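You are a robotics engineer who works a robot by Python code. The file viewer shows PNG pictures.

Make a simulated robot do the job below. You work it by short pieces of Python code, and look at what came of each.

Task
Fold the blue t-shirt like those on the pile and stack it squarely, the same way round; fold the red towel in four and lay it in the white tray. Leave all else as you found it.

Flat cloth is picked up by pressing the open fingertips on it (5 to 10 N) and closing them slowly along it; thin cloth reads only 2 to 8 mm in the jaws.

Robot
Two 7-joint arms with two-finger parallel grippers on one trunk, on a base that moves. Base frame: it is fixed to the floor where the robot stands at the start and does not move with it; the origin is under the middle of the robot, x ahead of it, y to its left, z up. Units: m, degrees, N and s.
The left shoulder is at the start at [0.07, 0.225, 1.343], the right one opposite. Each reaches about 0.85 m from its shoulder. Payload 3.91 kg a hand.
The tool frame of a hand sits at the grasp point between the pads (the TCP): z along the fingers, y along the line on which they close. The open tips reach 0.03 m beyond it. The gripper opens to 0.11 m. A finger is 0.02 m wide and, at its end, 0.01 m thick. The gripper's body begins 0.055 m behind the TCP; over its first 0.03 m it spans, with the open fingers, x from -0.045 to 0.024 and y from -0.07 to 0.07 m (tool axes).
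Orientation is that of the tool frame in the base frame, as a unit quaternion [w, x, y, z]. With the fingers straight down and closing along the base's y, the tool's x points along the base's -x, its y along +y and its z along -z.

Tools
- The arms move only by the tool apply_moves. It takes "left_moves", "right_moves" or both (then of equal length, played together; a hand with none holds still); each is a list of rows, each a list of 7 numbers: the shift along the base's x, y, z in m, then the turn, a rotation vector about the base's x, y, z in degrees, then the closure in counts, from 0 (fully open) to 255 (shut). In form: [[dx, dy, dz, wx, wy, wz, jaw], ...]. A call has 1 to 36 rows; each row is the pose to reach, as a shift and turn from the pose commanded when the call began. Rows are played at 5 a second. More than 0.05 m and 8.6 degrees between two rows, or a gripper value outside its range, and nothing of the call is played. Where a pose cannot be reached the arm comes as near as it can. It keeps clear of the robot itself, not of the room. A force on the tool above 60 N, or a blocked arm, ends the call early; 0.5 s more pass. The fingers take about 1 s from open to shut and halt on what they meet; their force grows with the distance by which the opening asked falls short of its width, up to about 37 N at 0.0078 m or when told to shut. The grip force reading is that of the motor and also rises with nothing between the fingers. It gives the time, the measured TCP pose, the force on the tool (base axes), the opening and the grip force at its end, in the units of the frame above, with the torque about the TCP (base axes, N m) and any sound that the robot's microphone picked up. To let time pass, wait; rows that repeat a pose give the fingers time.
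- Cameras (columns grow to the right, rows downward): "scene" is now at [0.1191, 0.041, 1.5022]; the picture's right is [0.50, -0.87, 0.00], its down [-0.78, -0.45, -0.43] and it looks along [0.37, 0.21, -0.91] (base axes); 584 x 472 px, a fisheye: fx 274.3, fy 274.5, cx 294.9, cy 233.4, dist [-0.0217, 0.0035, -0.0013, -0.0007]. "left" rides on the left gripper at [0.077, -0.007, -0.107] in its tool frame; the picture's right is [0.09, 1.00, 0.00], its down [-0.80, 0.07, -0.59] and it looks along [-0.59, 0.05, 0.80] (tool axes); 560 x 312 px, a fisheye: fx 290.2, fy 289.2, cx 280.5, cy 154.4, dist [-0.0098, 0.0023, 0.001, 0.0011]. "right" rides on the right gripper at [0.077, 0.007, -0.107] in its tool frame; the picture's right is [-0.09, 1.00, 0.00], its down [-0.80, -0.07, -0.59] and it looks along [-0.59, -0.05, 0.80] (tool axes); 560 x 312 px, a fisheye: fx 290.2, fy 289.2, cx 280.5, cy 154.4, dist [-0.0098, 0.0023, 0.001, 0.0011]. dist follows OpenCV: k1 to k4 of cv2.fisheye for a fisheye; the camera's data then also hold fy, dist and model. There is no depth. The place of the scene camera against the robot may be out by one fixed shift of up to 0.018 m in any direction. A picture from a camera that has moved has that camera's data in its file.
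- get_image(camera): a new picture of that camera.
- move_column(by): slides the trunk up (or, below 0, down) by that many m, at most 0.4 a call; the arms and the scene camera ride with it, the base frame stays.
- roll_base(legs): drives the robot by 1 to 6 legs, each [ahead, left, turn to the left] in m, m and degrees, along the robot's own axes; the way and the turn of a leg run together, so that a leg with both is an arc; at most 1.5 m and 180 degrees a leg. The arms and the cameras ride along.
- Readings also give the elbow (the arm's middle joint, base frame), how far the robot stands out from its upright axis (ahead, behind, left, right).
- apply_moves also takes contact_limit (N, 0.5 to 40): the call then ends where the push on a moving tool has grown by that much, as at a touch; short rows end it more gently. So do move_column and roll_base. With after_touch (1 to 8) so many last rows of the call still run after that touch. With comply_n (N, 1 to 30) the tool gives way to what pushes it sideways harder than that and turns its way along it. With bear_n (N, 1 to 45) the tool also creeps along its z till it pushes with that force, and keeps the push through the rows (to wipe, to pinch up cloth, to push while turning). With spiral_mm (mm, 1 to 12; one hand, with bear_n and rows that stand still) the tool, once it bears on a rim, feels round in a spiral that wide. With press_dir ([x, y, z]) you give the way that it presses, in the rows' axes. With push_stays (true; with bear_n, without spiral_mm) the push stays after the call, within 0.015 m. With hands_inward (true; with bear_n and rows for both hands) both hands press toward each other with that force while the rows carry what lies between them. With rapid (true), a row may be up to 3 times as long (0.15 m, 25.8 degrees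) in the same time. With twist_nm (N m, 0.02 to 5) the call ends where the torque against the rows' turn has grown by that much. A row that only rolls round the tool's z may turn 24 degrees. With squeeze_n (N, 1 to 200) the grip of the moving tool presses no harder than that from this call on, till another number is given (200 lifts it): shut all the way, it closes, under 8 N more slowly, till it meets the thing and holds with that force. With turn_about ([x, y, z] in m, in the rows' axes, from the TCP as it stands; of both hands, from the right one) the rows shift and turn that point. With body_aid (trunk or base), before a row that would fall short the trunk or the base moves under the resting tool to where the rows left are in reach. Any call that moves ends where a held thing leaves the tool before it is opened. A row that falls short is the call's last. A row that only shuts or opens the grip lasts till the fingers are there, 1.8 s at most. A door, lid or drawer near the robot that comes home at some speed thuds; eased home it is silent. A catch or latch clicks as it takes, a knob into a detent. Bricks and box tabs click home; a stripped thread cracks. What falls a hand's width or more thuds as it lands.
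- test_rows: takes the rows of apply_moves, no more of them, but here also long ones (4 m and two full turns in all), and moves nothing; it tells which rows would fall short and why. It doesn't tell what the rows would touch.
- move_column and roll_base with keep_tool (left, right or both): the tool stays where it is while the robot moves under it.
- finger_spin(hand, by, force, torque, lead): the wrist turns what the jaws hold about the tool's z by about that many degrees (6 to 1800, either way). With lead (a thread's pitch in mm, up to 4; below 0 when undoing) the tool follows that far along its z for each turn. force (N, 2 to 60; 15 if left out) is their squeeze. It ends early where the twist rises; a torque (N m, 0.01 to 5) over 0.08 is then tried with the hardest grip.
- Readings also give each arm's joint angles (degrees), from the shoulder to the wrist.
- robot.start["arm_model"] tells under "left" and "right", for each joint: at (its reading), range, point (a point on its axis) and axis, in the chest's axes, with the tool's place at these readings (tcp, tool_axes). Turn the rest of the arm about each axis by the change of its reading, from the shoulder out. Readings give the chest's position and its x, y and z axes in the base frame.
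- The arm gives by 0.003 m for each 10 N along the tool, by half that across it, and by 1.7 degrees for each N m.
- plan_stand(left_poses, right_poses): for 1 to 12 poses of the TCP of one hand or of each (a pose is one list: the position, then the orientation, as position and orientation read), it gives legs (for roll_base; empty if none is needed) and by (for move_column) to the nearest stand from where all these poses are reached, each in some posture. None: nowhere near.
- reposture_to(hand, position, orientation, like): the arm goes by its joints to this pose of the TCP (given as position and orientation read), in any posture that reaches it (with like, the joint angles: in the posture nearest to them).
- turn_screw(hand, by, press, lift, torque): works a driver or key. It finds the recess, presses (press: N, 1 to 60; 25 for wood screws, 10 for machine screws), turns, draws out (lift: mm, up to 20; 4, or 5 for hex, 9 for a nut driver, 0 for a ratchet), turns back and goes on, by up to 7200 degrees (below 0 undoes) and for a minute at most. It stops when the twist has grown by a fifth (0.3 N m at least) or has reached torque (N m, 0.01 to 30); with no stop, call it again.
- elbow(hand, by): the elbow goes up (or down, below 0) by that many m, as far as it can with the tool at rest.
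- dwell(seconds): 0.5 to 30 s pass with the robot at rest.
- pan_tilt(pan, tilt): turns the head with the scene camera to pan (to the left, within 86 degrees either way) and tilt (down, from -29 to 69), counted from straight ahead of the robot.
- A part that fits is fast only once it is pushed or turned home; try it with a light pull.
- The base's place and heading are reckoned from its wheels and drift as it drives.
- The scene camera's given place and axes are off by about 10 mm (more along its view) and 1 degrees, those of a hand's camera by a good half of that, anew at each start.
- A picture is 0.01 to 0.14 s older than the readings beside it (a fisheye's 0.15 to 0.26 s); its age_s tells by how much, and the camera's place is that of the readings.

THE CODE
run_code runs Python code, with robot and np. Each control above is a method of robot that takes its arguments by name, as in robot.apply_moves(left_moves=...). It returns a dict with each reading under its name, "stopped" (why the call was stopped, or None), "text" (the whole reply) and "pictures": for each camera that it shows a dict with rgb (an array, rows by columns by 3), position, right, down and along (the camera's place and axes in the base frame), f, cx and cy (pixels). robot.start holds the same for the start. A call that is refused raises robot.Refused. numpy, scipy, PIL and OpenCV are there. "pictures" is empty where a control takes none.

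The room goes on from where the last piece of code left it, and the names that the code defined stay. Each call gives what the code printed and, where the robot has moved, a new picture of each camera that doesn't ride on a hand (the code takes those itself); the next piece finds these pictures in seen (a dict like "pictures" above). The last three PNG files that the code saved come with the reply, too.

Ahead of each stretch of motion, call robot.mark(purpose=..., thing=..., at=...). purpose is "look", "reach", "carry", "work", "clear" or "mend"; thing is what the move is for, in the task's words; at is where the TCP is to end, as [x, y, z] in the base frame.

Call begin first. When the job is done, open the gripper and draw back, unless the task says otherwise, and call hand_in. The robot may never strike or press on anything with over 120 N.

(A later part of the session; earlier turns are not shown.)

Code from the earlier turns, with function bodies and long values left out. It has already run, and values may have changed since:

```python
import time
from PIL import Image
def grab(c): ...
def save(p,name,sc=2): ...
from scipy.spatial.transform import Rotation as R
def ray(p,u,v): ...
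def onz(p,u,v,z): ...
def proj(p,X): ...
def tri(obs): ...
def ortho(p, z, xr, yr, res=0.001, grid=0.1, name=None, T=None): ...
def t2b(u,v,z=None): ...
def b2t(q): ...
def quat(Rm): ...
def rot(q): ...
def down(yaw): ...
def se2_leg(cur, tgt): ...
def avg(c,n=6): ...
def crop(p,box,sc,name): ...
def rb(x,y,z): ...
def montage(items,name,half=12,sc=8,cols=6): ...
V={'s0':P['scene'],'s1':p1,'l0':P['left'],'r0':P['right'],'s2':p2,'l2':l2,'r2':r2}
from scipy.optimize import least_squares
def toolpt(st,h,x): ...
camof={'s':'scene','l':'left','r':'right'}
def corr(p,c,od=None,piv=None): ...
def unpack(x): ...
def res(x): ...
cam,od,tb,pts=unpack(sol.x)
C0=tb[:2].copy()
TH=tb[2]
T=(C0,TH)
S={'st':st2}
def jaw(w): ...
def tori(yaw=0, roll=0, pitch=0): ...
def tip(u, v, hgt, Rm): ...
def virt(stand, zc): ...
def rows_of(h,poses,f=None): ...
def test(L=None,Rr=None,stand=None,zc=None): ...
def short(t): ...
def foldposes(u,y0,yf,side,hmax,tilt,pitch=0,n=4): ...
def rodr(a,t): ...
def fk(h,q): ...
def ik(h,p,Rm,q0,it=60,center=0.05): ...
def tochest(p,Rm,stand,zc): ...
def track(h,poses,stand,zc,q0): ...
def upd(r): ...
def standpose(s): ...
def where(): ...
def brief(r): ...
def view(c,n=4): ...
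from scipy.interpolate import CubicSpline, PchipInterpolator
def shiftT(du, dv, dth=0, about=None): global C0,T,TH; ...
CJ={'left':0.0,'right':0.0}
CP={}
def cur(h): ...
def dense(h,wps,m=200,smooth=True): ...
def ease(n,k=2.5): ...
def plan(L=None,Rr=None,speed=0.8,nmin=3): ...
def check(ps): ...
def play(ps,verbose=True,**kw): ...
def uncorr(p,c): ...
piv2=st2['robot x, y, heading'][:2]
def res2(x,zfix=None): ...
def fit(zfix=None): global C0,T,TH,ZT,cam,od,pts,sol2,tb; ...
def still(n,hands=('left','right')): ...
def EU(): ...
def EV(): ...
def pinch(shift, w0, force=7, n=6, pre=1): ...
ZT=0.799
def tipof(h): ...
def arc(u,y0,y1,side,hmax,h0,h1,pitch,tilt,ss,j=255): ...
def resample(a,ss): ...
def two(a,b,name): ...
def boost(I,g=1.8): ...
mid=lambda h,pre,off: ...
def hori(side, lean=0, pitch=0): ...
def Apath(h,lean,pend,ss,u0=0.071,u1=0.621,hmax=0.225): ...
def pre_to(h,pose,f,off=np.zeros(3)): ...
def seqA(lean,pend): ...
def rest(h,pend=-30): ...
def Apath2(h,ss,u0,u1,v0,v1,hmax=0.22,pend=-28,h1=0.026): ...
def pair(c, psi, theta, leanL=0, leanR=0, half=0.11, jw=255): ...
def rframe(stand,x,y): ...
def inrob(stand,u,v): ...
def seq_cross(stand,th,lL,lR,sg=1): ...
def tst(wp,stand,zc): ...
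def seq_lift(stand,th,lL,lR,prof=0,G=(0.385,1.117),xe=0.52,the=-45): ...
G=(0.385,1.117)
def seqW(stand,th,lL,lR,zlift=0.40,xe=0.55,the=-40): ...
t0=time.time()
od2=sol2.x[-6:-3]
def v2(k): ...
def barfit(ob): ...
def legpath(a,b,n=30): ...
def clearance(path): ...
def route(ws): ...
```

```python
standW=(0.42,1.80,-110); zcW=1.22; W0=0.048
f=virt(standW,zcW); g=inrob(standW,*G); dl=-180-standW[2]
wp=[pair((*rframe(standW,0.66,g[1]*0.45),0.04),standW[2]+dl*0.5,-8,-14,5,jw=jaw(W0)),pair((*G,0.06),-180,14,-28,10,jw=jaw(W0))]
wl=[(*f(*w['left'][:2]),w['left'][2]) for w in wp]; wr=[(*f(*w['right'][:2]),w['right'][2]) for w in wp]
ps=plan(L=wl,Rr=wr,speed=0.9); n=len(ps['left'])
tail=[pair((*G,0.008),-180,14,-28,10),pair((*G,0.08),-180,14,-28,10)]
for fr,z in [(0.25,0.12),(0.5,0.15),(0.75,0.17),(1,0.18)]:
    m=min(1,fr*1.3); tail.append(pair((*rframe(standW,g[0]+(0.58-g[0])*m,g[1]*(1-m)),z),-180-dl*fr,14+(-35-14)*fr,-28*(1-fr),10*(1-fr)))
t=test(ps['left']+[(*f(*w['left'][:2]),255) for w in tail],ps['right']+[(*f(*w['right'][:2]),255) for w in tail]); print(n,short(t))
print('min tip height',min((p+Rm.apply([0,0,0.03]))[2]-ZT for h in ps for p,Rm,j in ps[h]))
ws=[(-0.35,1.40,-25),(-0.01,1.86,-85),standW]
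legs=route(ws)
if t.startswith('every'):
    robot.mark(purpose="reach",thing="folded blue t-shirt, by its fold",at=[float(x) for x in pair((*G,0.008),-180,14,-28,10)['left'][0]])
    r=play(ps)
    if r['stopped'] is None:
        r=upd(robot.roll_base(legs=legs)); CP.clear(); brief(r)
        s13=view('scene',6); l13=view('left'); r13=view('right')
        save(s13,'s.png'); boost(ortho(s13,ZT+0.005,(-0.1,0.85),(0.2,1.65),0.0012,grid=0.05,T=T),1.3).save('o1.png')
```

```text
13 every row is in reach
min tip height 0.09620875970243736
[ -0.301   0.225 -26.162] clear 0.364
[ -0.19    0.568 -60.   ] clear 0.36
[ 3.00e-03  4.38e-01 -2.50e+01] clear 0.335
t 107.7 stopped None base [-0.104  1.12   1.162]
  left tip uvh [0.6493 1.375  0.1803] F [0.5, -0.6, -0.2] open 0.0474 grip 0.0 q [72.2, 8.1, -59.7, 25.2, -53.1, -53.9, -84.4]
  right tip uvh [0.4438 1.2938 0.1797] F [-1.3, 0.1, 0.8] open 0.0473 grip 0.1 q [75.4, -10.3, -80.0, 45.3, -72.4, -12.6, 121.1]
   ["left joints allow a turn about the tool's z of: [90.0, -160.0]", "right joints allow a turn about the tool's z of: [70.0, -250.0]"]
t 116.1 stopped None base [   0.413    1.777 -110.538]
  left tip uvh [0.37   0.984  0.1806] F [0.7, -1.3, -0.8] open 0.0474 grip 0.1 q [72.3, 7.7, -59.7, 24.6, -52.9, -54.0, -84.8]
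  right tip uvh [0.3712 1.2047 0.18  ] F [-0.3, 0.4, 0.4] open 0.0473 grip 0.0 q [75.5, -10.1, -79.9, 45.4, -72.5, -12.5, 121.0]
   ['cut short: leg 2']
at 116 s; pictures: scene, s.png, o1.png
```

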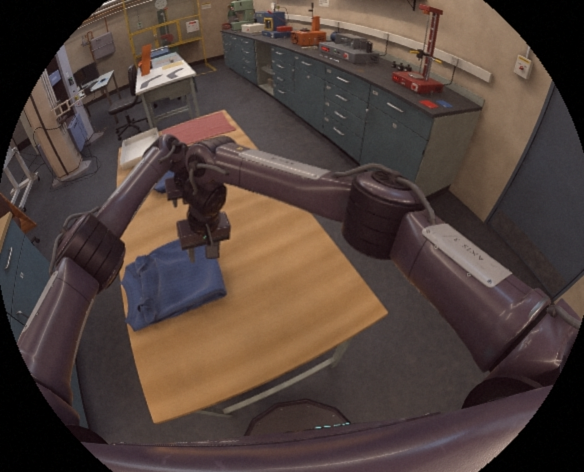

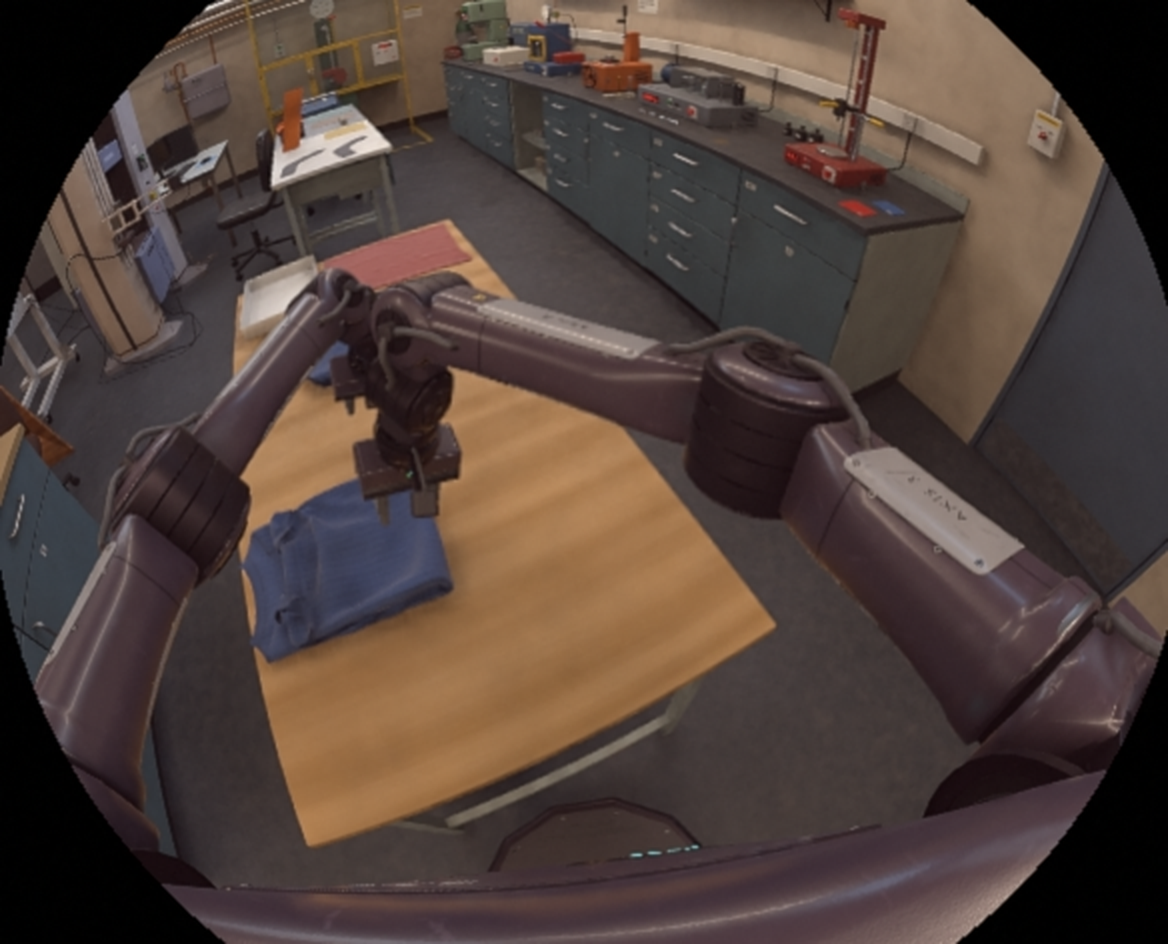

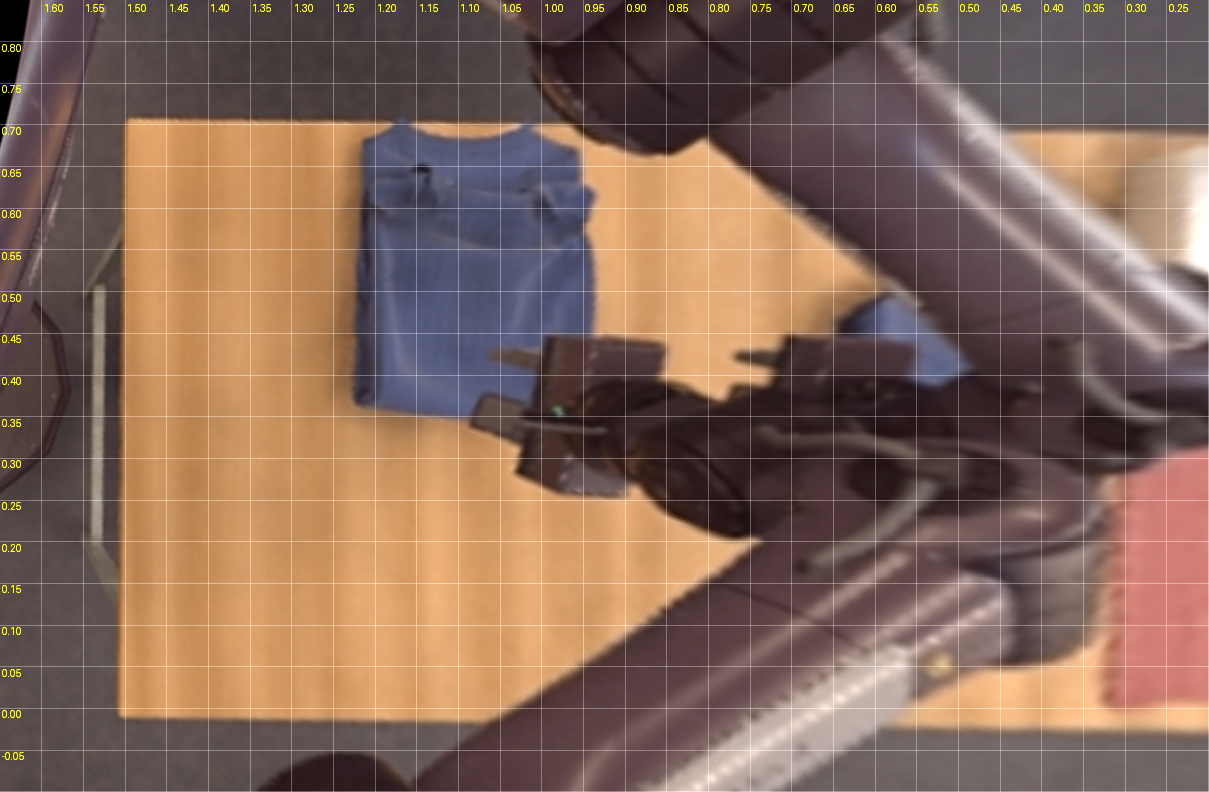

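```python
print(r['text']); print([k for k in r.keys()])
montage([('TNL',s13,388,312.3),('TFL',s13,153,423),('TNR',s13,224.5,110),('foldL',s13,226.5,295)],'m.png')
save(l13,'left.png'); save(r13,'right.png')
```

```text
time_s: 116.1
left_position: [0.3392, 1.1338, 1.0053]
left_orientation: [0.046, 0.766, -0.584, 0.263]
left_force: [0.7, -1.3, -0.8]
left_torque: [-0.04, -0.05, -0.04]
left_opening: 0.0474
left_gripper_force: 0.1
left_joint angles: [72.3, 7.7, -59.7, 24.6, -52.9, -54.0, -84.8]
left_elbow: [0.37, 1.521, 1.262]
right_position: [0.2695, 1.3335, 1.0077]
right_orientation: [0.136, 0.587, 0.796, 0.05]
right_force: [-0.3, 0.4, 0.4]
right_torque: [-0.24, -0.06, 0.03]
right_opening: 0.0473
right_gripper_force: 0.0
right_joint angles: [75.5, -10.1, -79.9, 45.4, -72.5, -12.5, 121.0]
right_elbow: [-0.031, 1.535, 1.274]
trunk travel left (down, up): [-0.839, 0.101]
robot x, y, heading: [0.1281, 1.885, -91.2]
stands out: [0.79, 0.26, 0.32, 0.29]
chest position: [0.1304, 1.8777, 1.3434]
chest axes: [[-0.0223, -0.9997, -0.0056], [0.9998, -0.0223, -0.0003], [0.0002, -0.0056, 1.0]]
head pan, tilt: [-8.1, 49.9]
cut short: leg 2
['stopped', 'text', 'time_s', 'left_position', 'left_orientation', 'left_force', 'left_torque', 'left_opening', 'left_gripper_force', 'left_joint angles', 'left_elbow', 'right_position', 'right_orientation', 'right_force', 'right_torque', 'right_opening', 'right_gripper_force', 'right_joint angles', 'right_elbow', 'trunk travel left (down, up)', 'robot x, y, heading', 'stands out', 'chest position', 'chest axes', 'head pan, tilt', 'cut short', 'pictures']
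at 116 s; pictures: m.png, left.png, right.png
```

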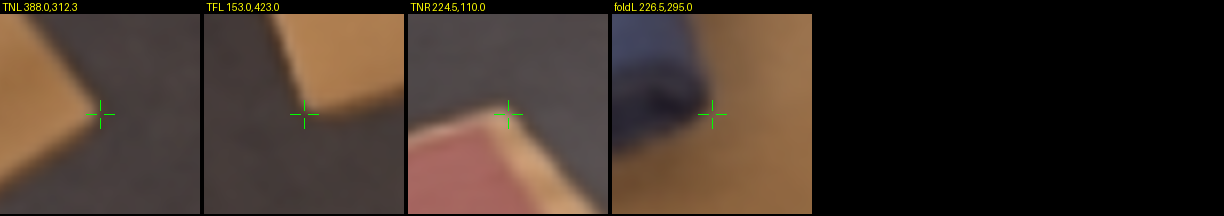

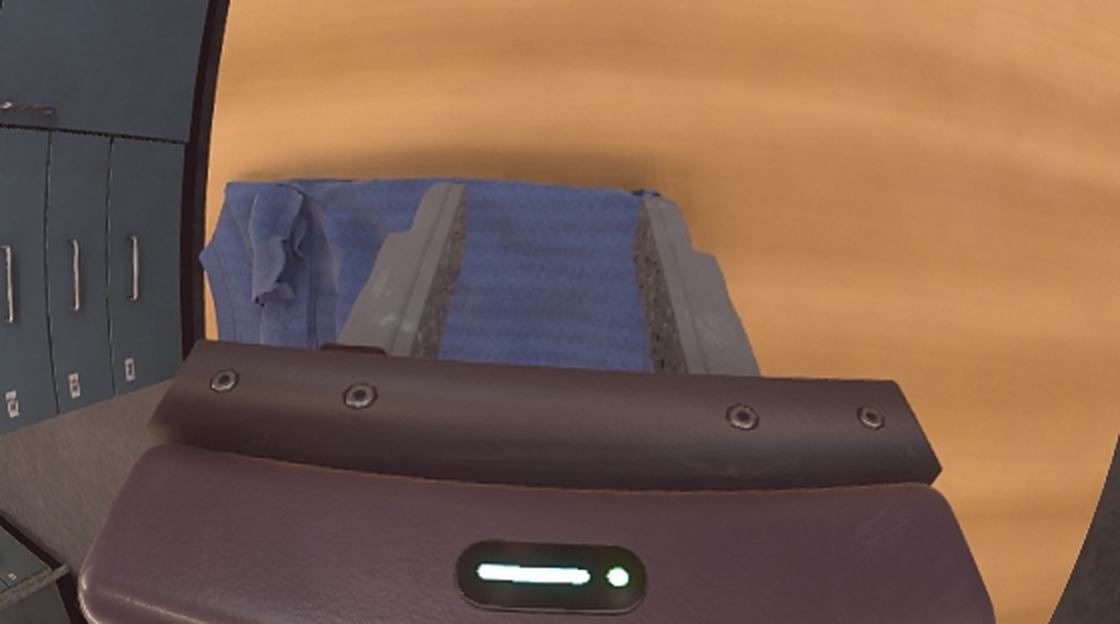

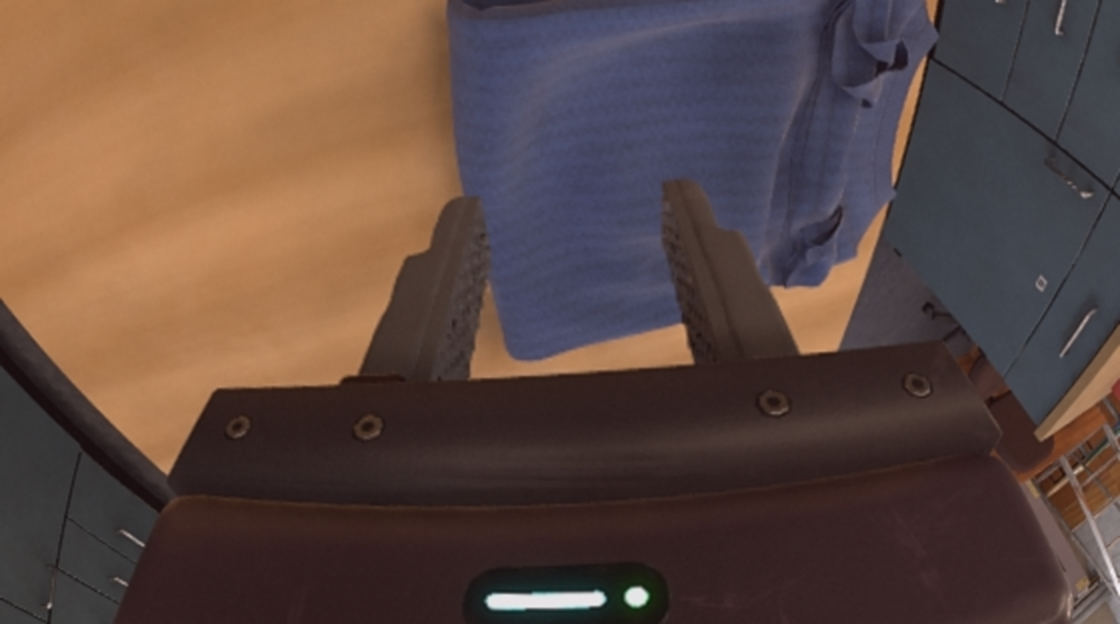

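```python
TC={'TNL':(-0.002,1.523),'TFL':(0.718,1.523),'TNR':(0.0,0.0),'TFR':(0.722,0.0)}
def reloc(ob):
    global C0,TH,T
    def f(x):
        a=np.radians(x[2]); out=[]
        for n,p,u,v in ob:
            q=TC[n] if isinstance(n,str) else n
            X=np.array([x[0]+q[0]*np.cos(a)-q[1]*np.sin(a),x[1]+q[0]*np.sin(a)+q[1]*np.cos(a),ZT+(q[2] if len(q)>2 else 0)])
            out+=list(proj(p,X)-[u,v])
        return out
    s=least_squares(f,[*C0,TH]); print('reloc',np.round(s.x-[*C0,TH],4),np.round(s.fun,1))
    C0=s.x[:2].copy(); TH=s.x[2]; T=(C0,TH)
reloc([('TNL',s13,387.7,312.3),('TFL',s13,153.3,423),('TNR',s13,224.3,109)])
print(where())
robot.mark(purpose="reach",thing="folded blue t-shirt, by its fold",at=[float(x) for x in pair((*G,0.008),-180,14,-28,10)['left'][0]])
r=upd(robot.move_column(by=-0.122)); CP.clear(); brief(r); print(r['chest position'])
l14=view('left'); r14=view('right'); s14=view('scene',6)
save(l14,'left.png'); save(r14,'right.png')
a=ortho(r14,ZT+0.012,(0.30,0.52),(1.10,1.32),0.0004,grid=0.02,T=T); b=ortho(l14,ZT+0.012,(0.30,0.52),(0.92,1.14),0.0004,grid=0.02,T=T)
two(boost(a,1.5),boost(b,1.5),'o1.png')
```

```text
reloc [-0.0253 -0.0256 -0.8911] [-0.1  0.6  0.4 -0.5 -0.4 -0.1]
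[   0.418    1.799 -109.647]
t 118.1 stopped None base [   0.418    1.799 -109.647]
  left tip uvh [0.388  1.0056 0.0597] F [-0.8, -1.2, 0.3] open 0.0474 grip 0.0 q [72.6, 7.7, -59.8, 24.4, -53.1, -53.9, -84.7]
  right tip uvh [0.3853 1.227  0.0584] F [0.1, -0.8, 0.0] open 0.0473 grip 0.1 q [75.4, -10.1, -79.4, 45.4, -72.8, -12.9, 120.9]
[0.1314, 1.8787, 1.2204]
at 118 s; pictures: scene, left.png, right.png, o1.png
```

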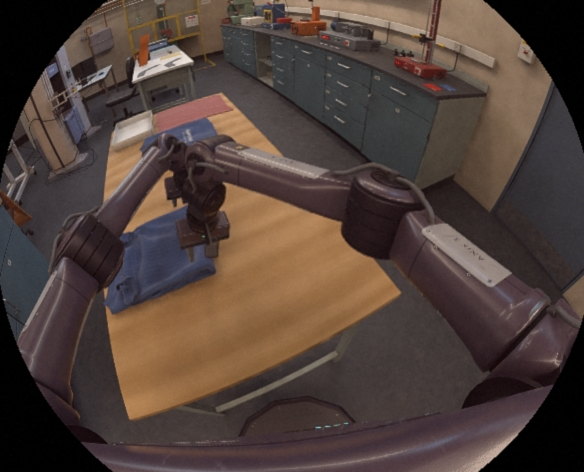

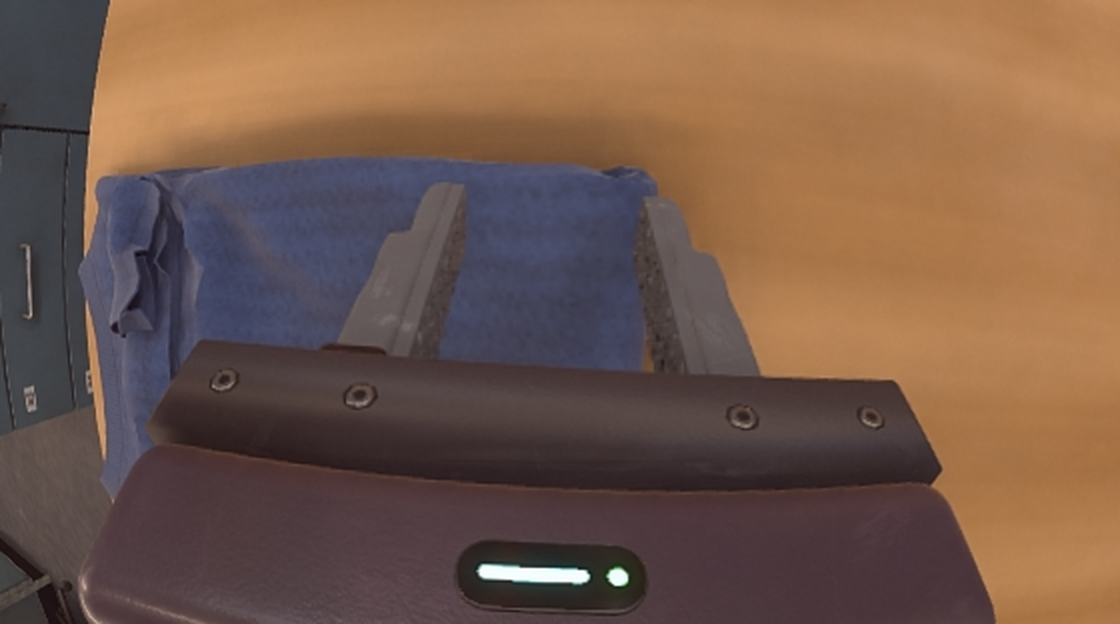

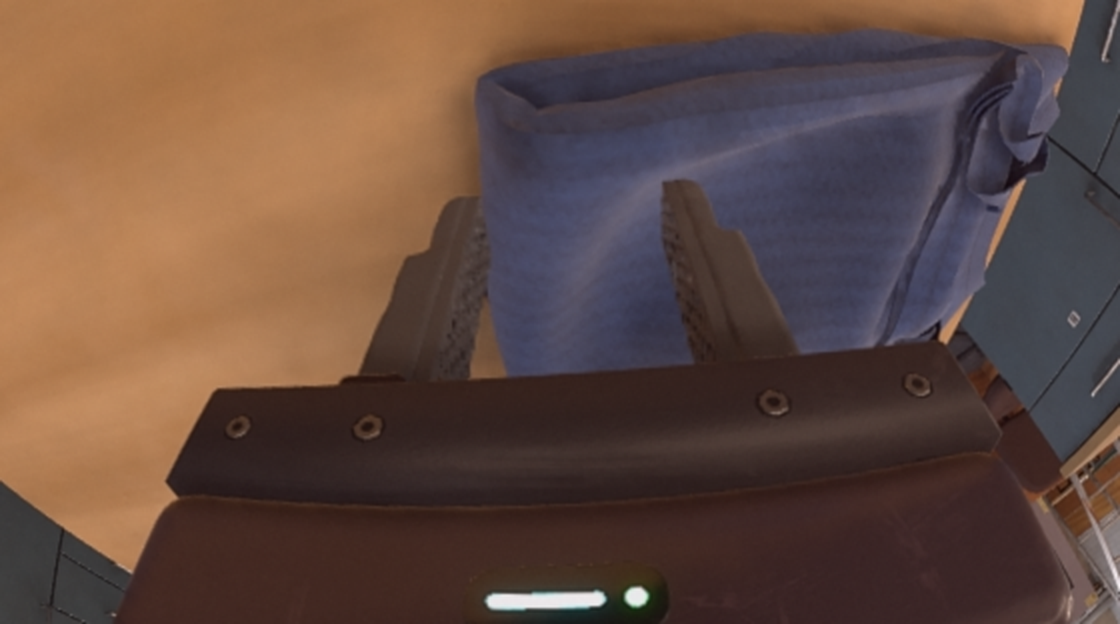

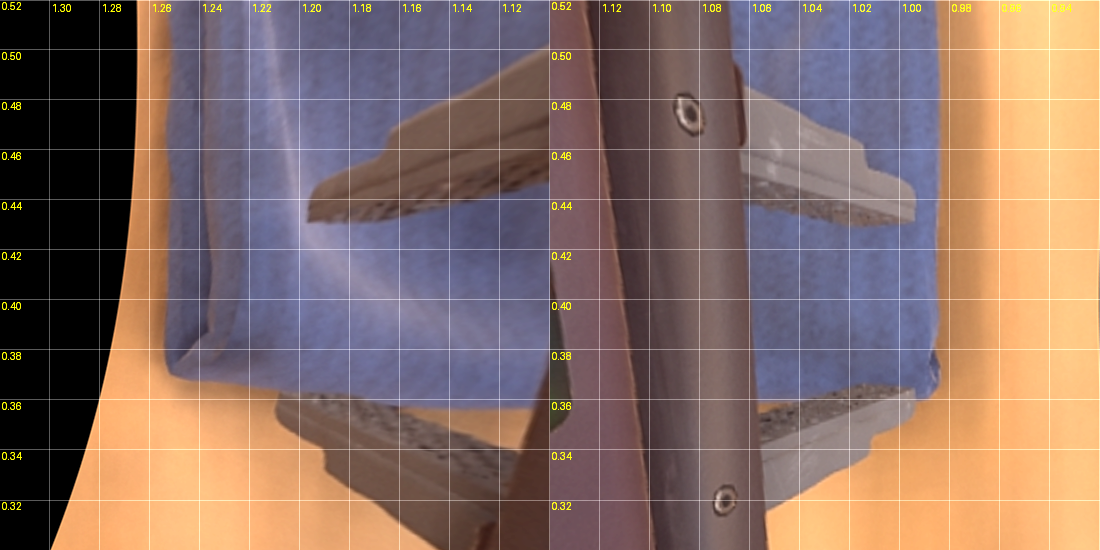

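```python
Rz180=R.from_euler('z',-180,degrees=True)
RgL=Rz180*hori(1,-28,11); RgR=Rz180*hori(-1,10,11)
gl=(0.3775,1.002); gr=(0.3835,1.224)
ps=plan(L=[(tip(*gl,0.035,RgL),RgL,CJ['left']),(tip(*gl,0.018,RgL),RgL,CJ['left'])],Rr=[(tip(*gr,0.033,RgR),RgR,CJ['right']),(tip(*gr,0.015,RgR),RgR,CJ['right'])],speed=0.3)
t=check(ps); print(short(t))
if t.startswith('every'):
    r=play(ps)
    r=play(still(5),bear_n=7,press_dir=[0,0,-1])
    def savb(p,name,g=1.4): boost(Image.fromarray(p['rgb']).resize((p['rgb'].shape[1]*2,p['rgb'].shape[0]*2),Image.LANCZOS),g).save(name)
    savb(view('left',2),'left.png'); savb(view('right',2),'right.png')
```

```text
every row is in reach
t 119.7 stopped None base [   0.418    1.799 -109.647]
  left tip uvh [0.3772 1.0014 0.0165] F [0.3, -0.3, 0.7] open 0.0474 grip 0.1 q [69.0, 3.5, -54.8, 16.4, -38.2, -51.6, -98.7]
  right tip uvh [0.3839 1.2233 0.0148] F [1.0, 0.6, 2.1] open 0.0473 grip 0.3 q [72.5, -13.5, -83.4, 38.7, -67.9, -14.0, 116.7]
   ["left joints allow a turn about the tool's z of: [70.0, -110.0]", "right joints allow a turn about the tool's z of: [80.0, -210.0]"]
t 121.0 stopped None base [   0.418    1.799 -109.647]
  left tip uvh [0.3767 1.0014 0.0115] F [1.0, 1.1, 7.3] open 0.0473 grip 0.0 q [69.1, 2.2, -54.1, 13.6, -35.5, -50.6, -101.4]
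  right tip uvh [0.3837 1.2239 0.0093] F [0.8, 0.5, 3.6] open 0.0473 grip 0.3 q [71.9, -13.9, -83.7, 37.5, -67.1, -13.7, 115.9]
   ["left joints allow a turn about the tool's z of: [70.0, -110.0]", "right joints allow a turn about the tool's z of: [80.0, -200.0]"]
at 122 s; pictures: scene, left.png, right.png
```

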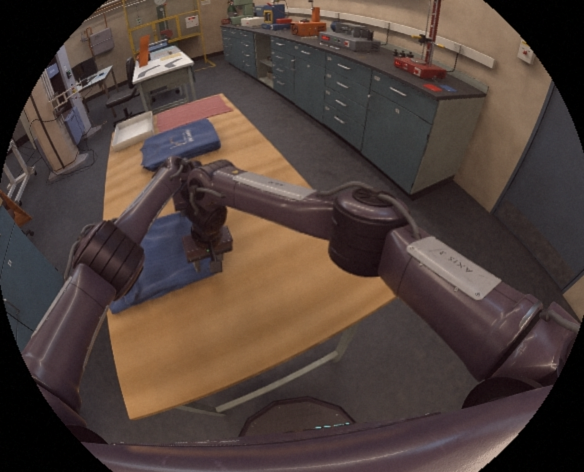

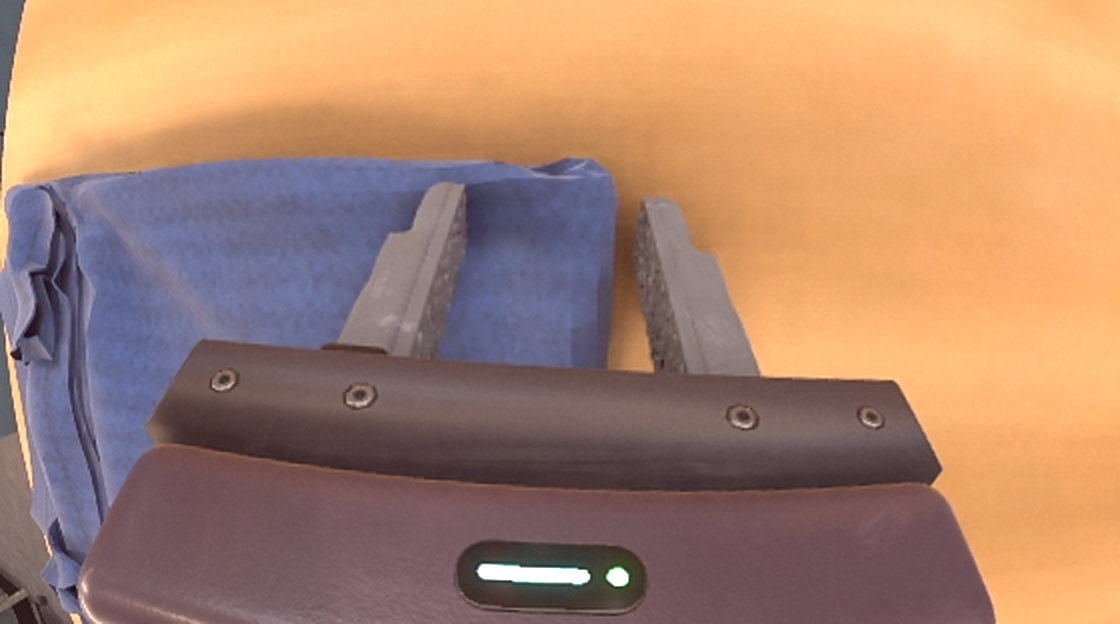

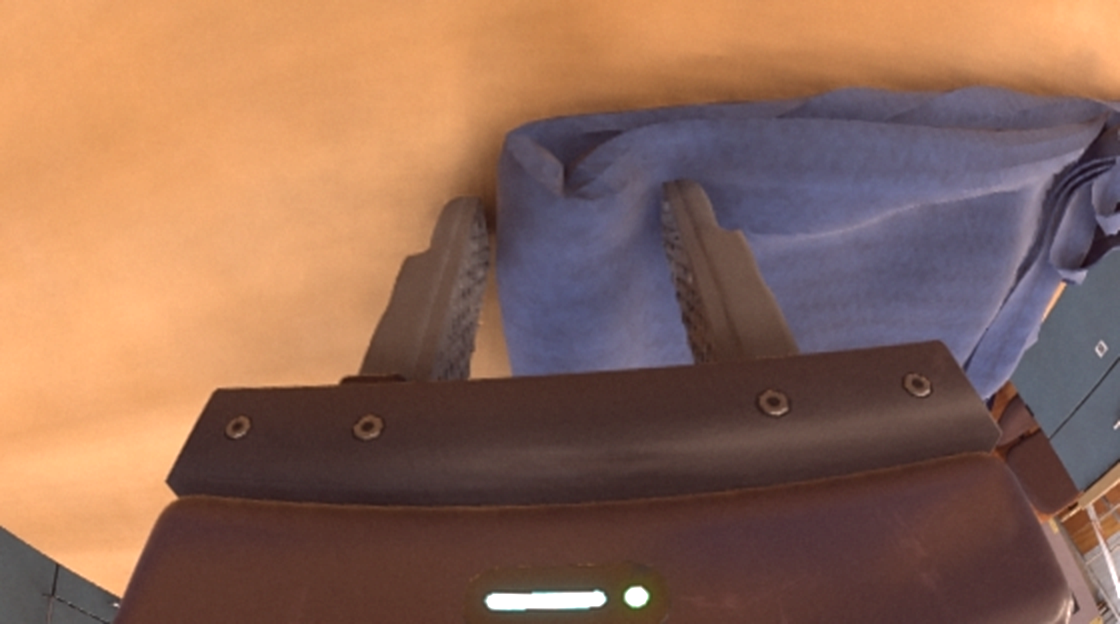

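```python
robot.mark(purpose="carry",thing="folded blue t-shirt, to the pile",at=[float(x) for x in t2b(0.19,0.64,ZT+0.07)])
d_=EU()+np.array([0,0,0.1])
r=pinch({'left':d_,'right':d_},0.0475,force=7,pre=2,n=6)
savb(view('left',2),'left.png'); savb(view('right',2),'right.png')
```

```text
t 124.1 stopped None base [   0.418    1.799 -109.647]
  left tip uvh [0.3952 1.0022 0.0148] F [-3.2, -1.1, 7.5] open 0.0066 grip 32.1 q [67.4, 7.9, -56.2, 22.3, -41.7, -51.1, -94.8]
  right tip uvh [0.403  1.2233 0.0119] F [-1.3, -1.4, 8.4] open 0.0077 grip 33.4 q [72.2, -18.0, -83.7, 33.4, -66.8, -14.1, 116.0]
   ["left joints allow a turn about the tool's z of: [80.0, -110.0]", "right joints allow a turn about the tool's z of: [70.0, -160.0]"]
at 124 s; pictures: scene, left.png, right.png
```

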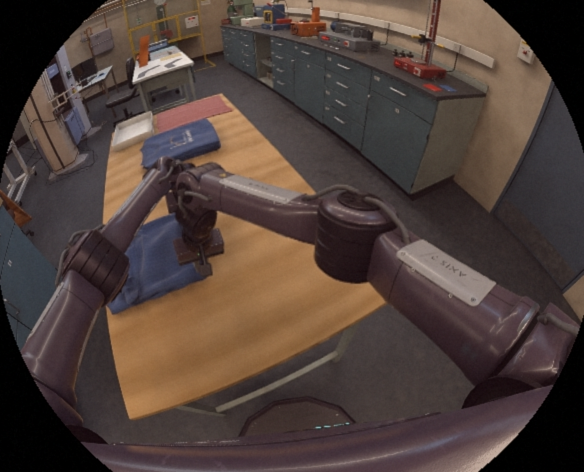

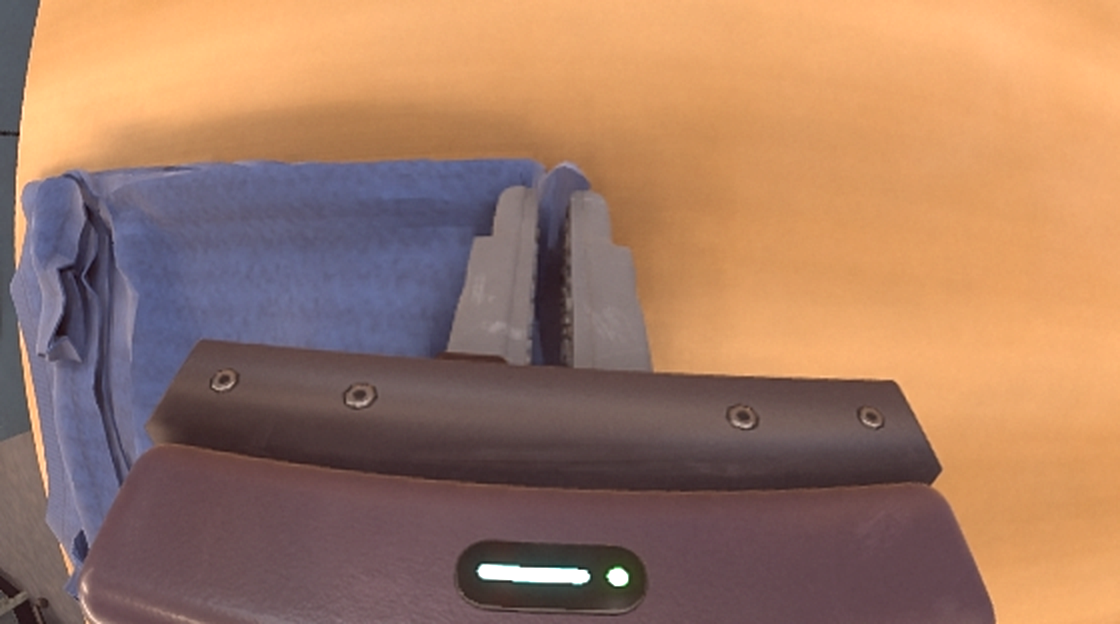

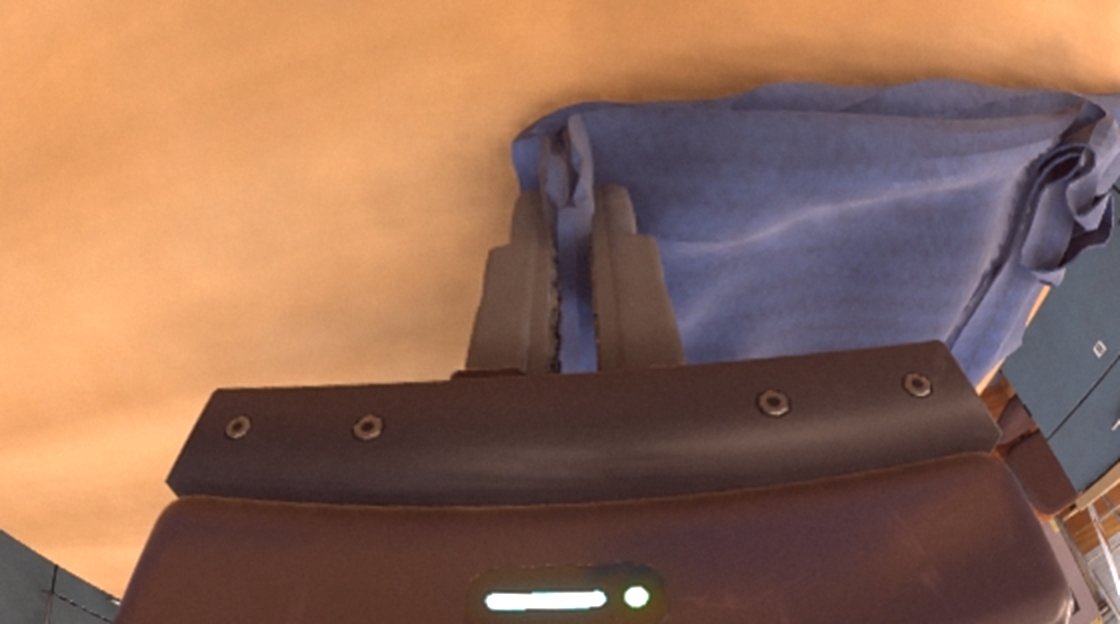

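```python
HALF=0.11
def pairw(wp): return dict(L=[w['left'] for w in wp],Rr=[w['right'] for w in wp])
standW=tuple(where())
G2=(0.405,1.113); g=inrob(standW,*G2); dl=-180-standW[2]
up=[pair((0.40,1.113,0.045),-181.5,10,-28,10,HALF),pair((*G2,0.09),-181,6,-27,10,HALF)]
def turnseq(dz):
    out=[]
    for fr,z in [(0.1,0.125),(0.3,0.155),(0.55,0.175),(0.8,0.18),(1,0.18)]:
        m=min(1,fr*1.3); out.append(pair((*rframe(standW,g[0]+(0.60-g[0])*m,g[1]*(1-m)),z+dz),-181-(dl-1)*fr,6+(-35-6)*fr,-27*(1-fr),10*(1-fr),HALF))
    return out
ps=plan(**pairw(up),speed=0.4); tl=turnseq(0)
t=test(ps['left']+[w['left'] for w in tl],ps['right']+[w['right'] for w in tl]); print(short(t))
if t.startswith('every'):
    r=play(ps)
    if r['stopped'] is None and min(r['left_opening'],r['right_opening'])>0.004:
        r=upd(robot.move_column(by=0.22)); CP.clear(); brief(r); print(r['chest position'])
    savb(view('left',2),'left.png'); savb(view('right',2),'right.png'); savb(view('scene'),'s.png',1.2)
```

```text
right hand would fall short: row 6, 7 (row 6: the arm would meet the robot's body; short by 0.007 m and 1.0 deg
at 124 s; pictures: scene
```

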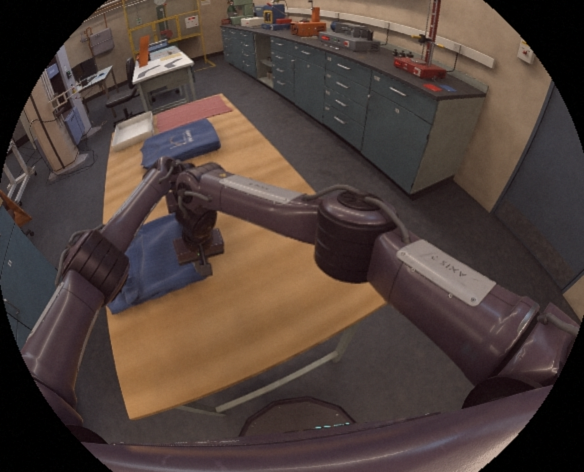

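```python
G2=(0.365,1.113); g=inrob(standW,*G2)
up=[pair((0.392,1.113,0.04),-181.5,11,-28,10,HALF),pair((*G2,0.09),-181,9,-27,10,HALF)]
def turnseq(dz):
    out=[]
    for fr,z in [(0.1,0.125),(0.3,0.155),(0.55,0.175),(0.8,0.18),(1,0.18)]:
        m=min(1,fr*1.3); out.append(pair((*rframe(standW,g[0]+(0.60-g[0])*m,g[1]*(1-m)),z+dz),-181-(dl-1)*fr,9+(-35-9)*fr,-27*(1-fr),10*(1-fr),HALF))
    return out
ps=plan(**pairw(up),speed=0.4); tl=turnseq(0)
t=test(ps['left']+[w['left'] for w in tl],ps['right']+[w['right'] for w in tl]); print(short(t))
if t.startswith('every'):
    r=play(ps)
    if r['stopped'] is None and min(r['left_opening'],r['right_opening'])>0.004:
        r=upd(robot.move_column(by=0.22)); CP.clear(); brief(r); print(r['chest position'])
    savb(view('left',2),'left.png'); savb(view('right',2),'right.png'); savb(view('scene'),'s.png',1.2)
```

```text
every row is in reach
t 126.0 stopped None base [   0.418    1.799 -109.647]
  left tip uvh [0.3666 1.0031 0.0857] F [0.2, 0.7, -0.4] open 0.0065 grip 31.3 q [72.9, 7.4, -50.6, 25.5, -52.6, -57.1, -89.4]
  right tip uvh [0.3684 1.2229 0.0874] F [0.7, 0.4, -0.8] open 0.0075 grip 33.0 q [78.6, -11.0, -77.7, 45.1, -78.2, -16.5, 123.0]
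   ["left joints allow a turn about the tool's z of: [90.0, -140.0]", "right joints allow a turn about the tool's z of: [60.0, -280.0]"]
t 129.2 stopped None base [   0.418    1.799 -109.647]
  left tip uvh [0.3662 1.0027 0.3044] F [0.3, -0.3, -2.2] open 0.0065 grip 31.3 q [73.0, 7.6, -51.4, 25.9, -53.5, -56.6, -88.2]
  right tip uvh [0.3686 1.2223 0.3057] F [0.6, -0.7, -0.4] open 0.0075 grip 33.2 q [79.1, -10.8, -79.0, 45.7, -77.8, -15.3, 123.9]
[0.1318, 1.8765, 1.4404]
at 130 s; pictures: scene, left.png, right.png, s.png
```

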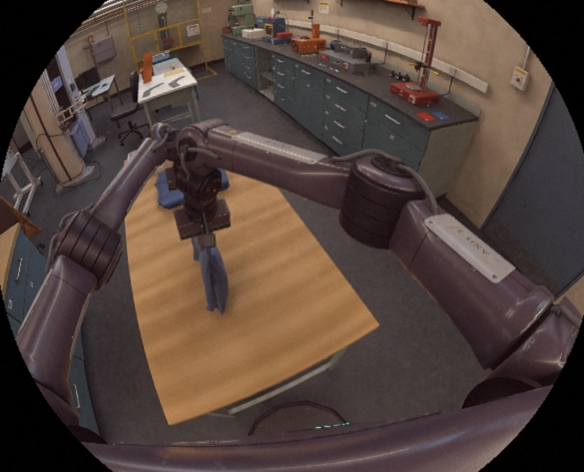

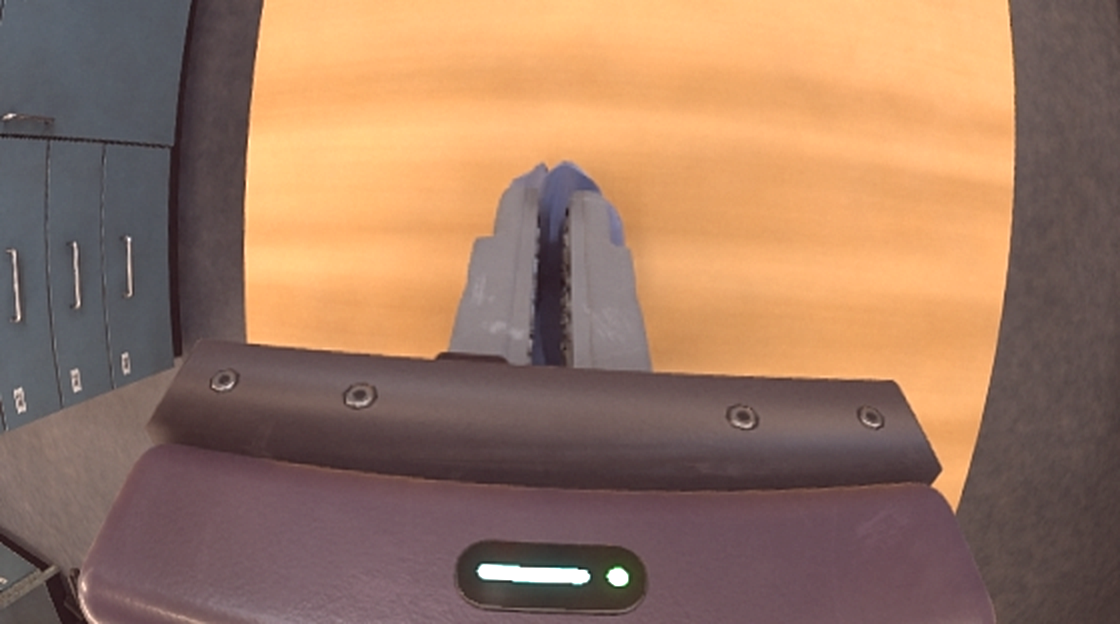

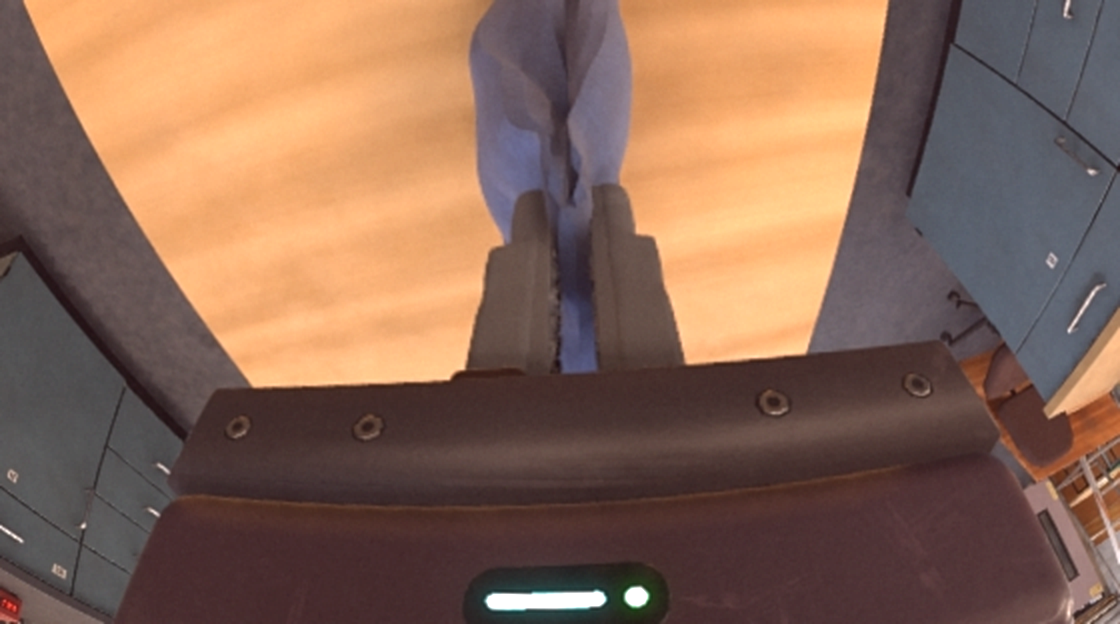

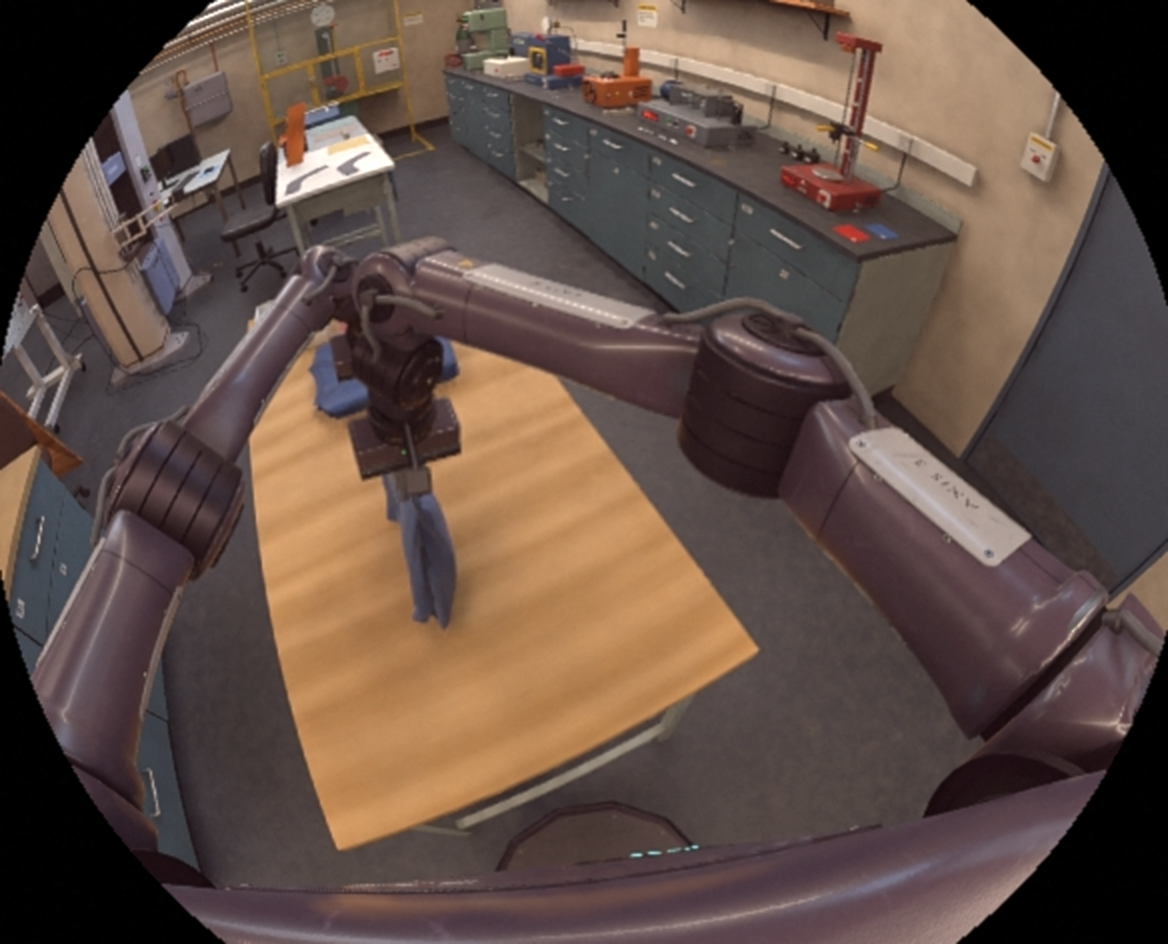

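```python
def pairpath(keys,speed=0.7,nmin=3,jw=255):
    # keys: rows of (u,v,h,psi,theta,leanL,leanR,half); the first is the present state
    K=np.array(keys,float); c=[0]
    mk=lambda k:pair(k[:3],k[3],k[4],k[5],k[6],k[7],jw)
    for a,b in zip(K[:-1],K[1:]):
        A,B=mk(a),mk(b); c.append(c[-1]+max(max(np.linalg.norm(A[h][0]-B[h][0])/0.05,np.degrees((A[h][1]*B[h][1].inv()).magnitude())/8.6) for h in A))
    f=PchipInterpolator(c,K)
    for n in range(nmin,60):
        W=[mk(f(s*c[-1])) for s in ease(n,3)]; ok=True
        for h in('left','right'):
            a=cur(h)
            for w in W:
                b=w[h]
                if np.linalg.norm(b[0]-a[0])>0.05*speed or np.degrees((b[1]*a[1].inv()).magnitude())>8.6*speed: ok=False
                a=b
        if ok: return {h:[w[h] for w in W] for h in('left','right')}
keys=[(0.367,1.1125,0.305,-180.7,9,-27,10,HALF)]
for fr,z in [(0.1,0.345),(0.3,0.375),(0.55,0.39),(0.8,0.395),(1,0.395)]:
    m=min(1,fr*1.3); keys.append((*rframe(standW,g[0]+(0.60-g[0])*m,g[1]*(1-m)),z,-181-(dl-1)*fr,9+(-35-9)*fr,-27*(1-fr),10*(1-fr),HALF))
ps=pairpath(keys,0.65); t=check(ps); print(len(ps['left']),short(t))
if t.startswith('every'):
    r=play(ps)
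    savb(view('left',2),'left.png'); savb(view('right',2),'right.png'); s15=view('scene'); savb(s15,'s.png',1.2)
```

```text
18 every row is in reach
t 135.5 stopped None base [   0.418    1.799 -109.647]
  left tip uvh [0.32   1.1971 0.3955] F [-0.8, -1.7, -0.4] open 0.0061 grip 29.9 q [22.5, 3.4, -18.8, 108.7, -7.7, -95.7, -63.6]
  right tip uvh [0.1126 1.2716 0.3962] F [-1.1, 2.4, 0.0] open 0.0071 grip 32.1 q [114.2, 29.6, -119.0, 104.6, -58.4, -17.3, 72.5]
   ["left joints allow a turn about the tool's z of: [150.0, -50.0]", "right joints allow a turn about the tool's z of: [110.0, -260.0]"]
at 136 s; pictures: scene, left.png, right.png, s.png
```

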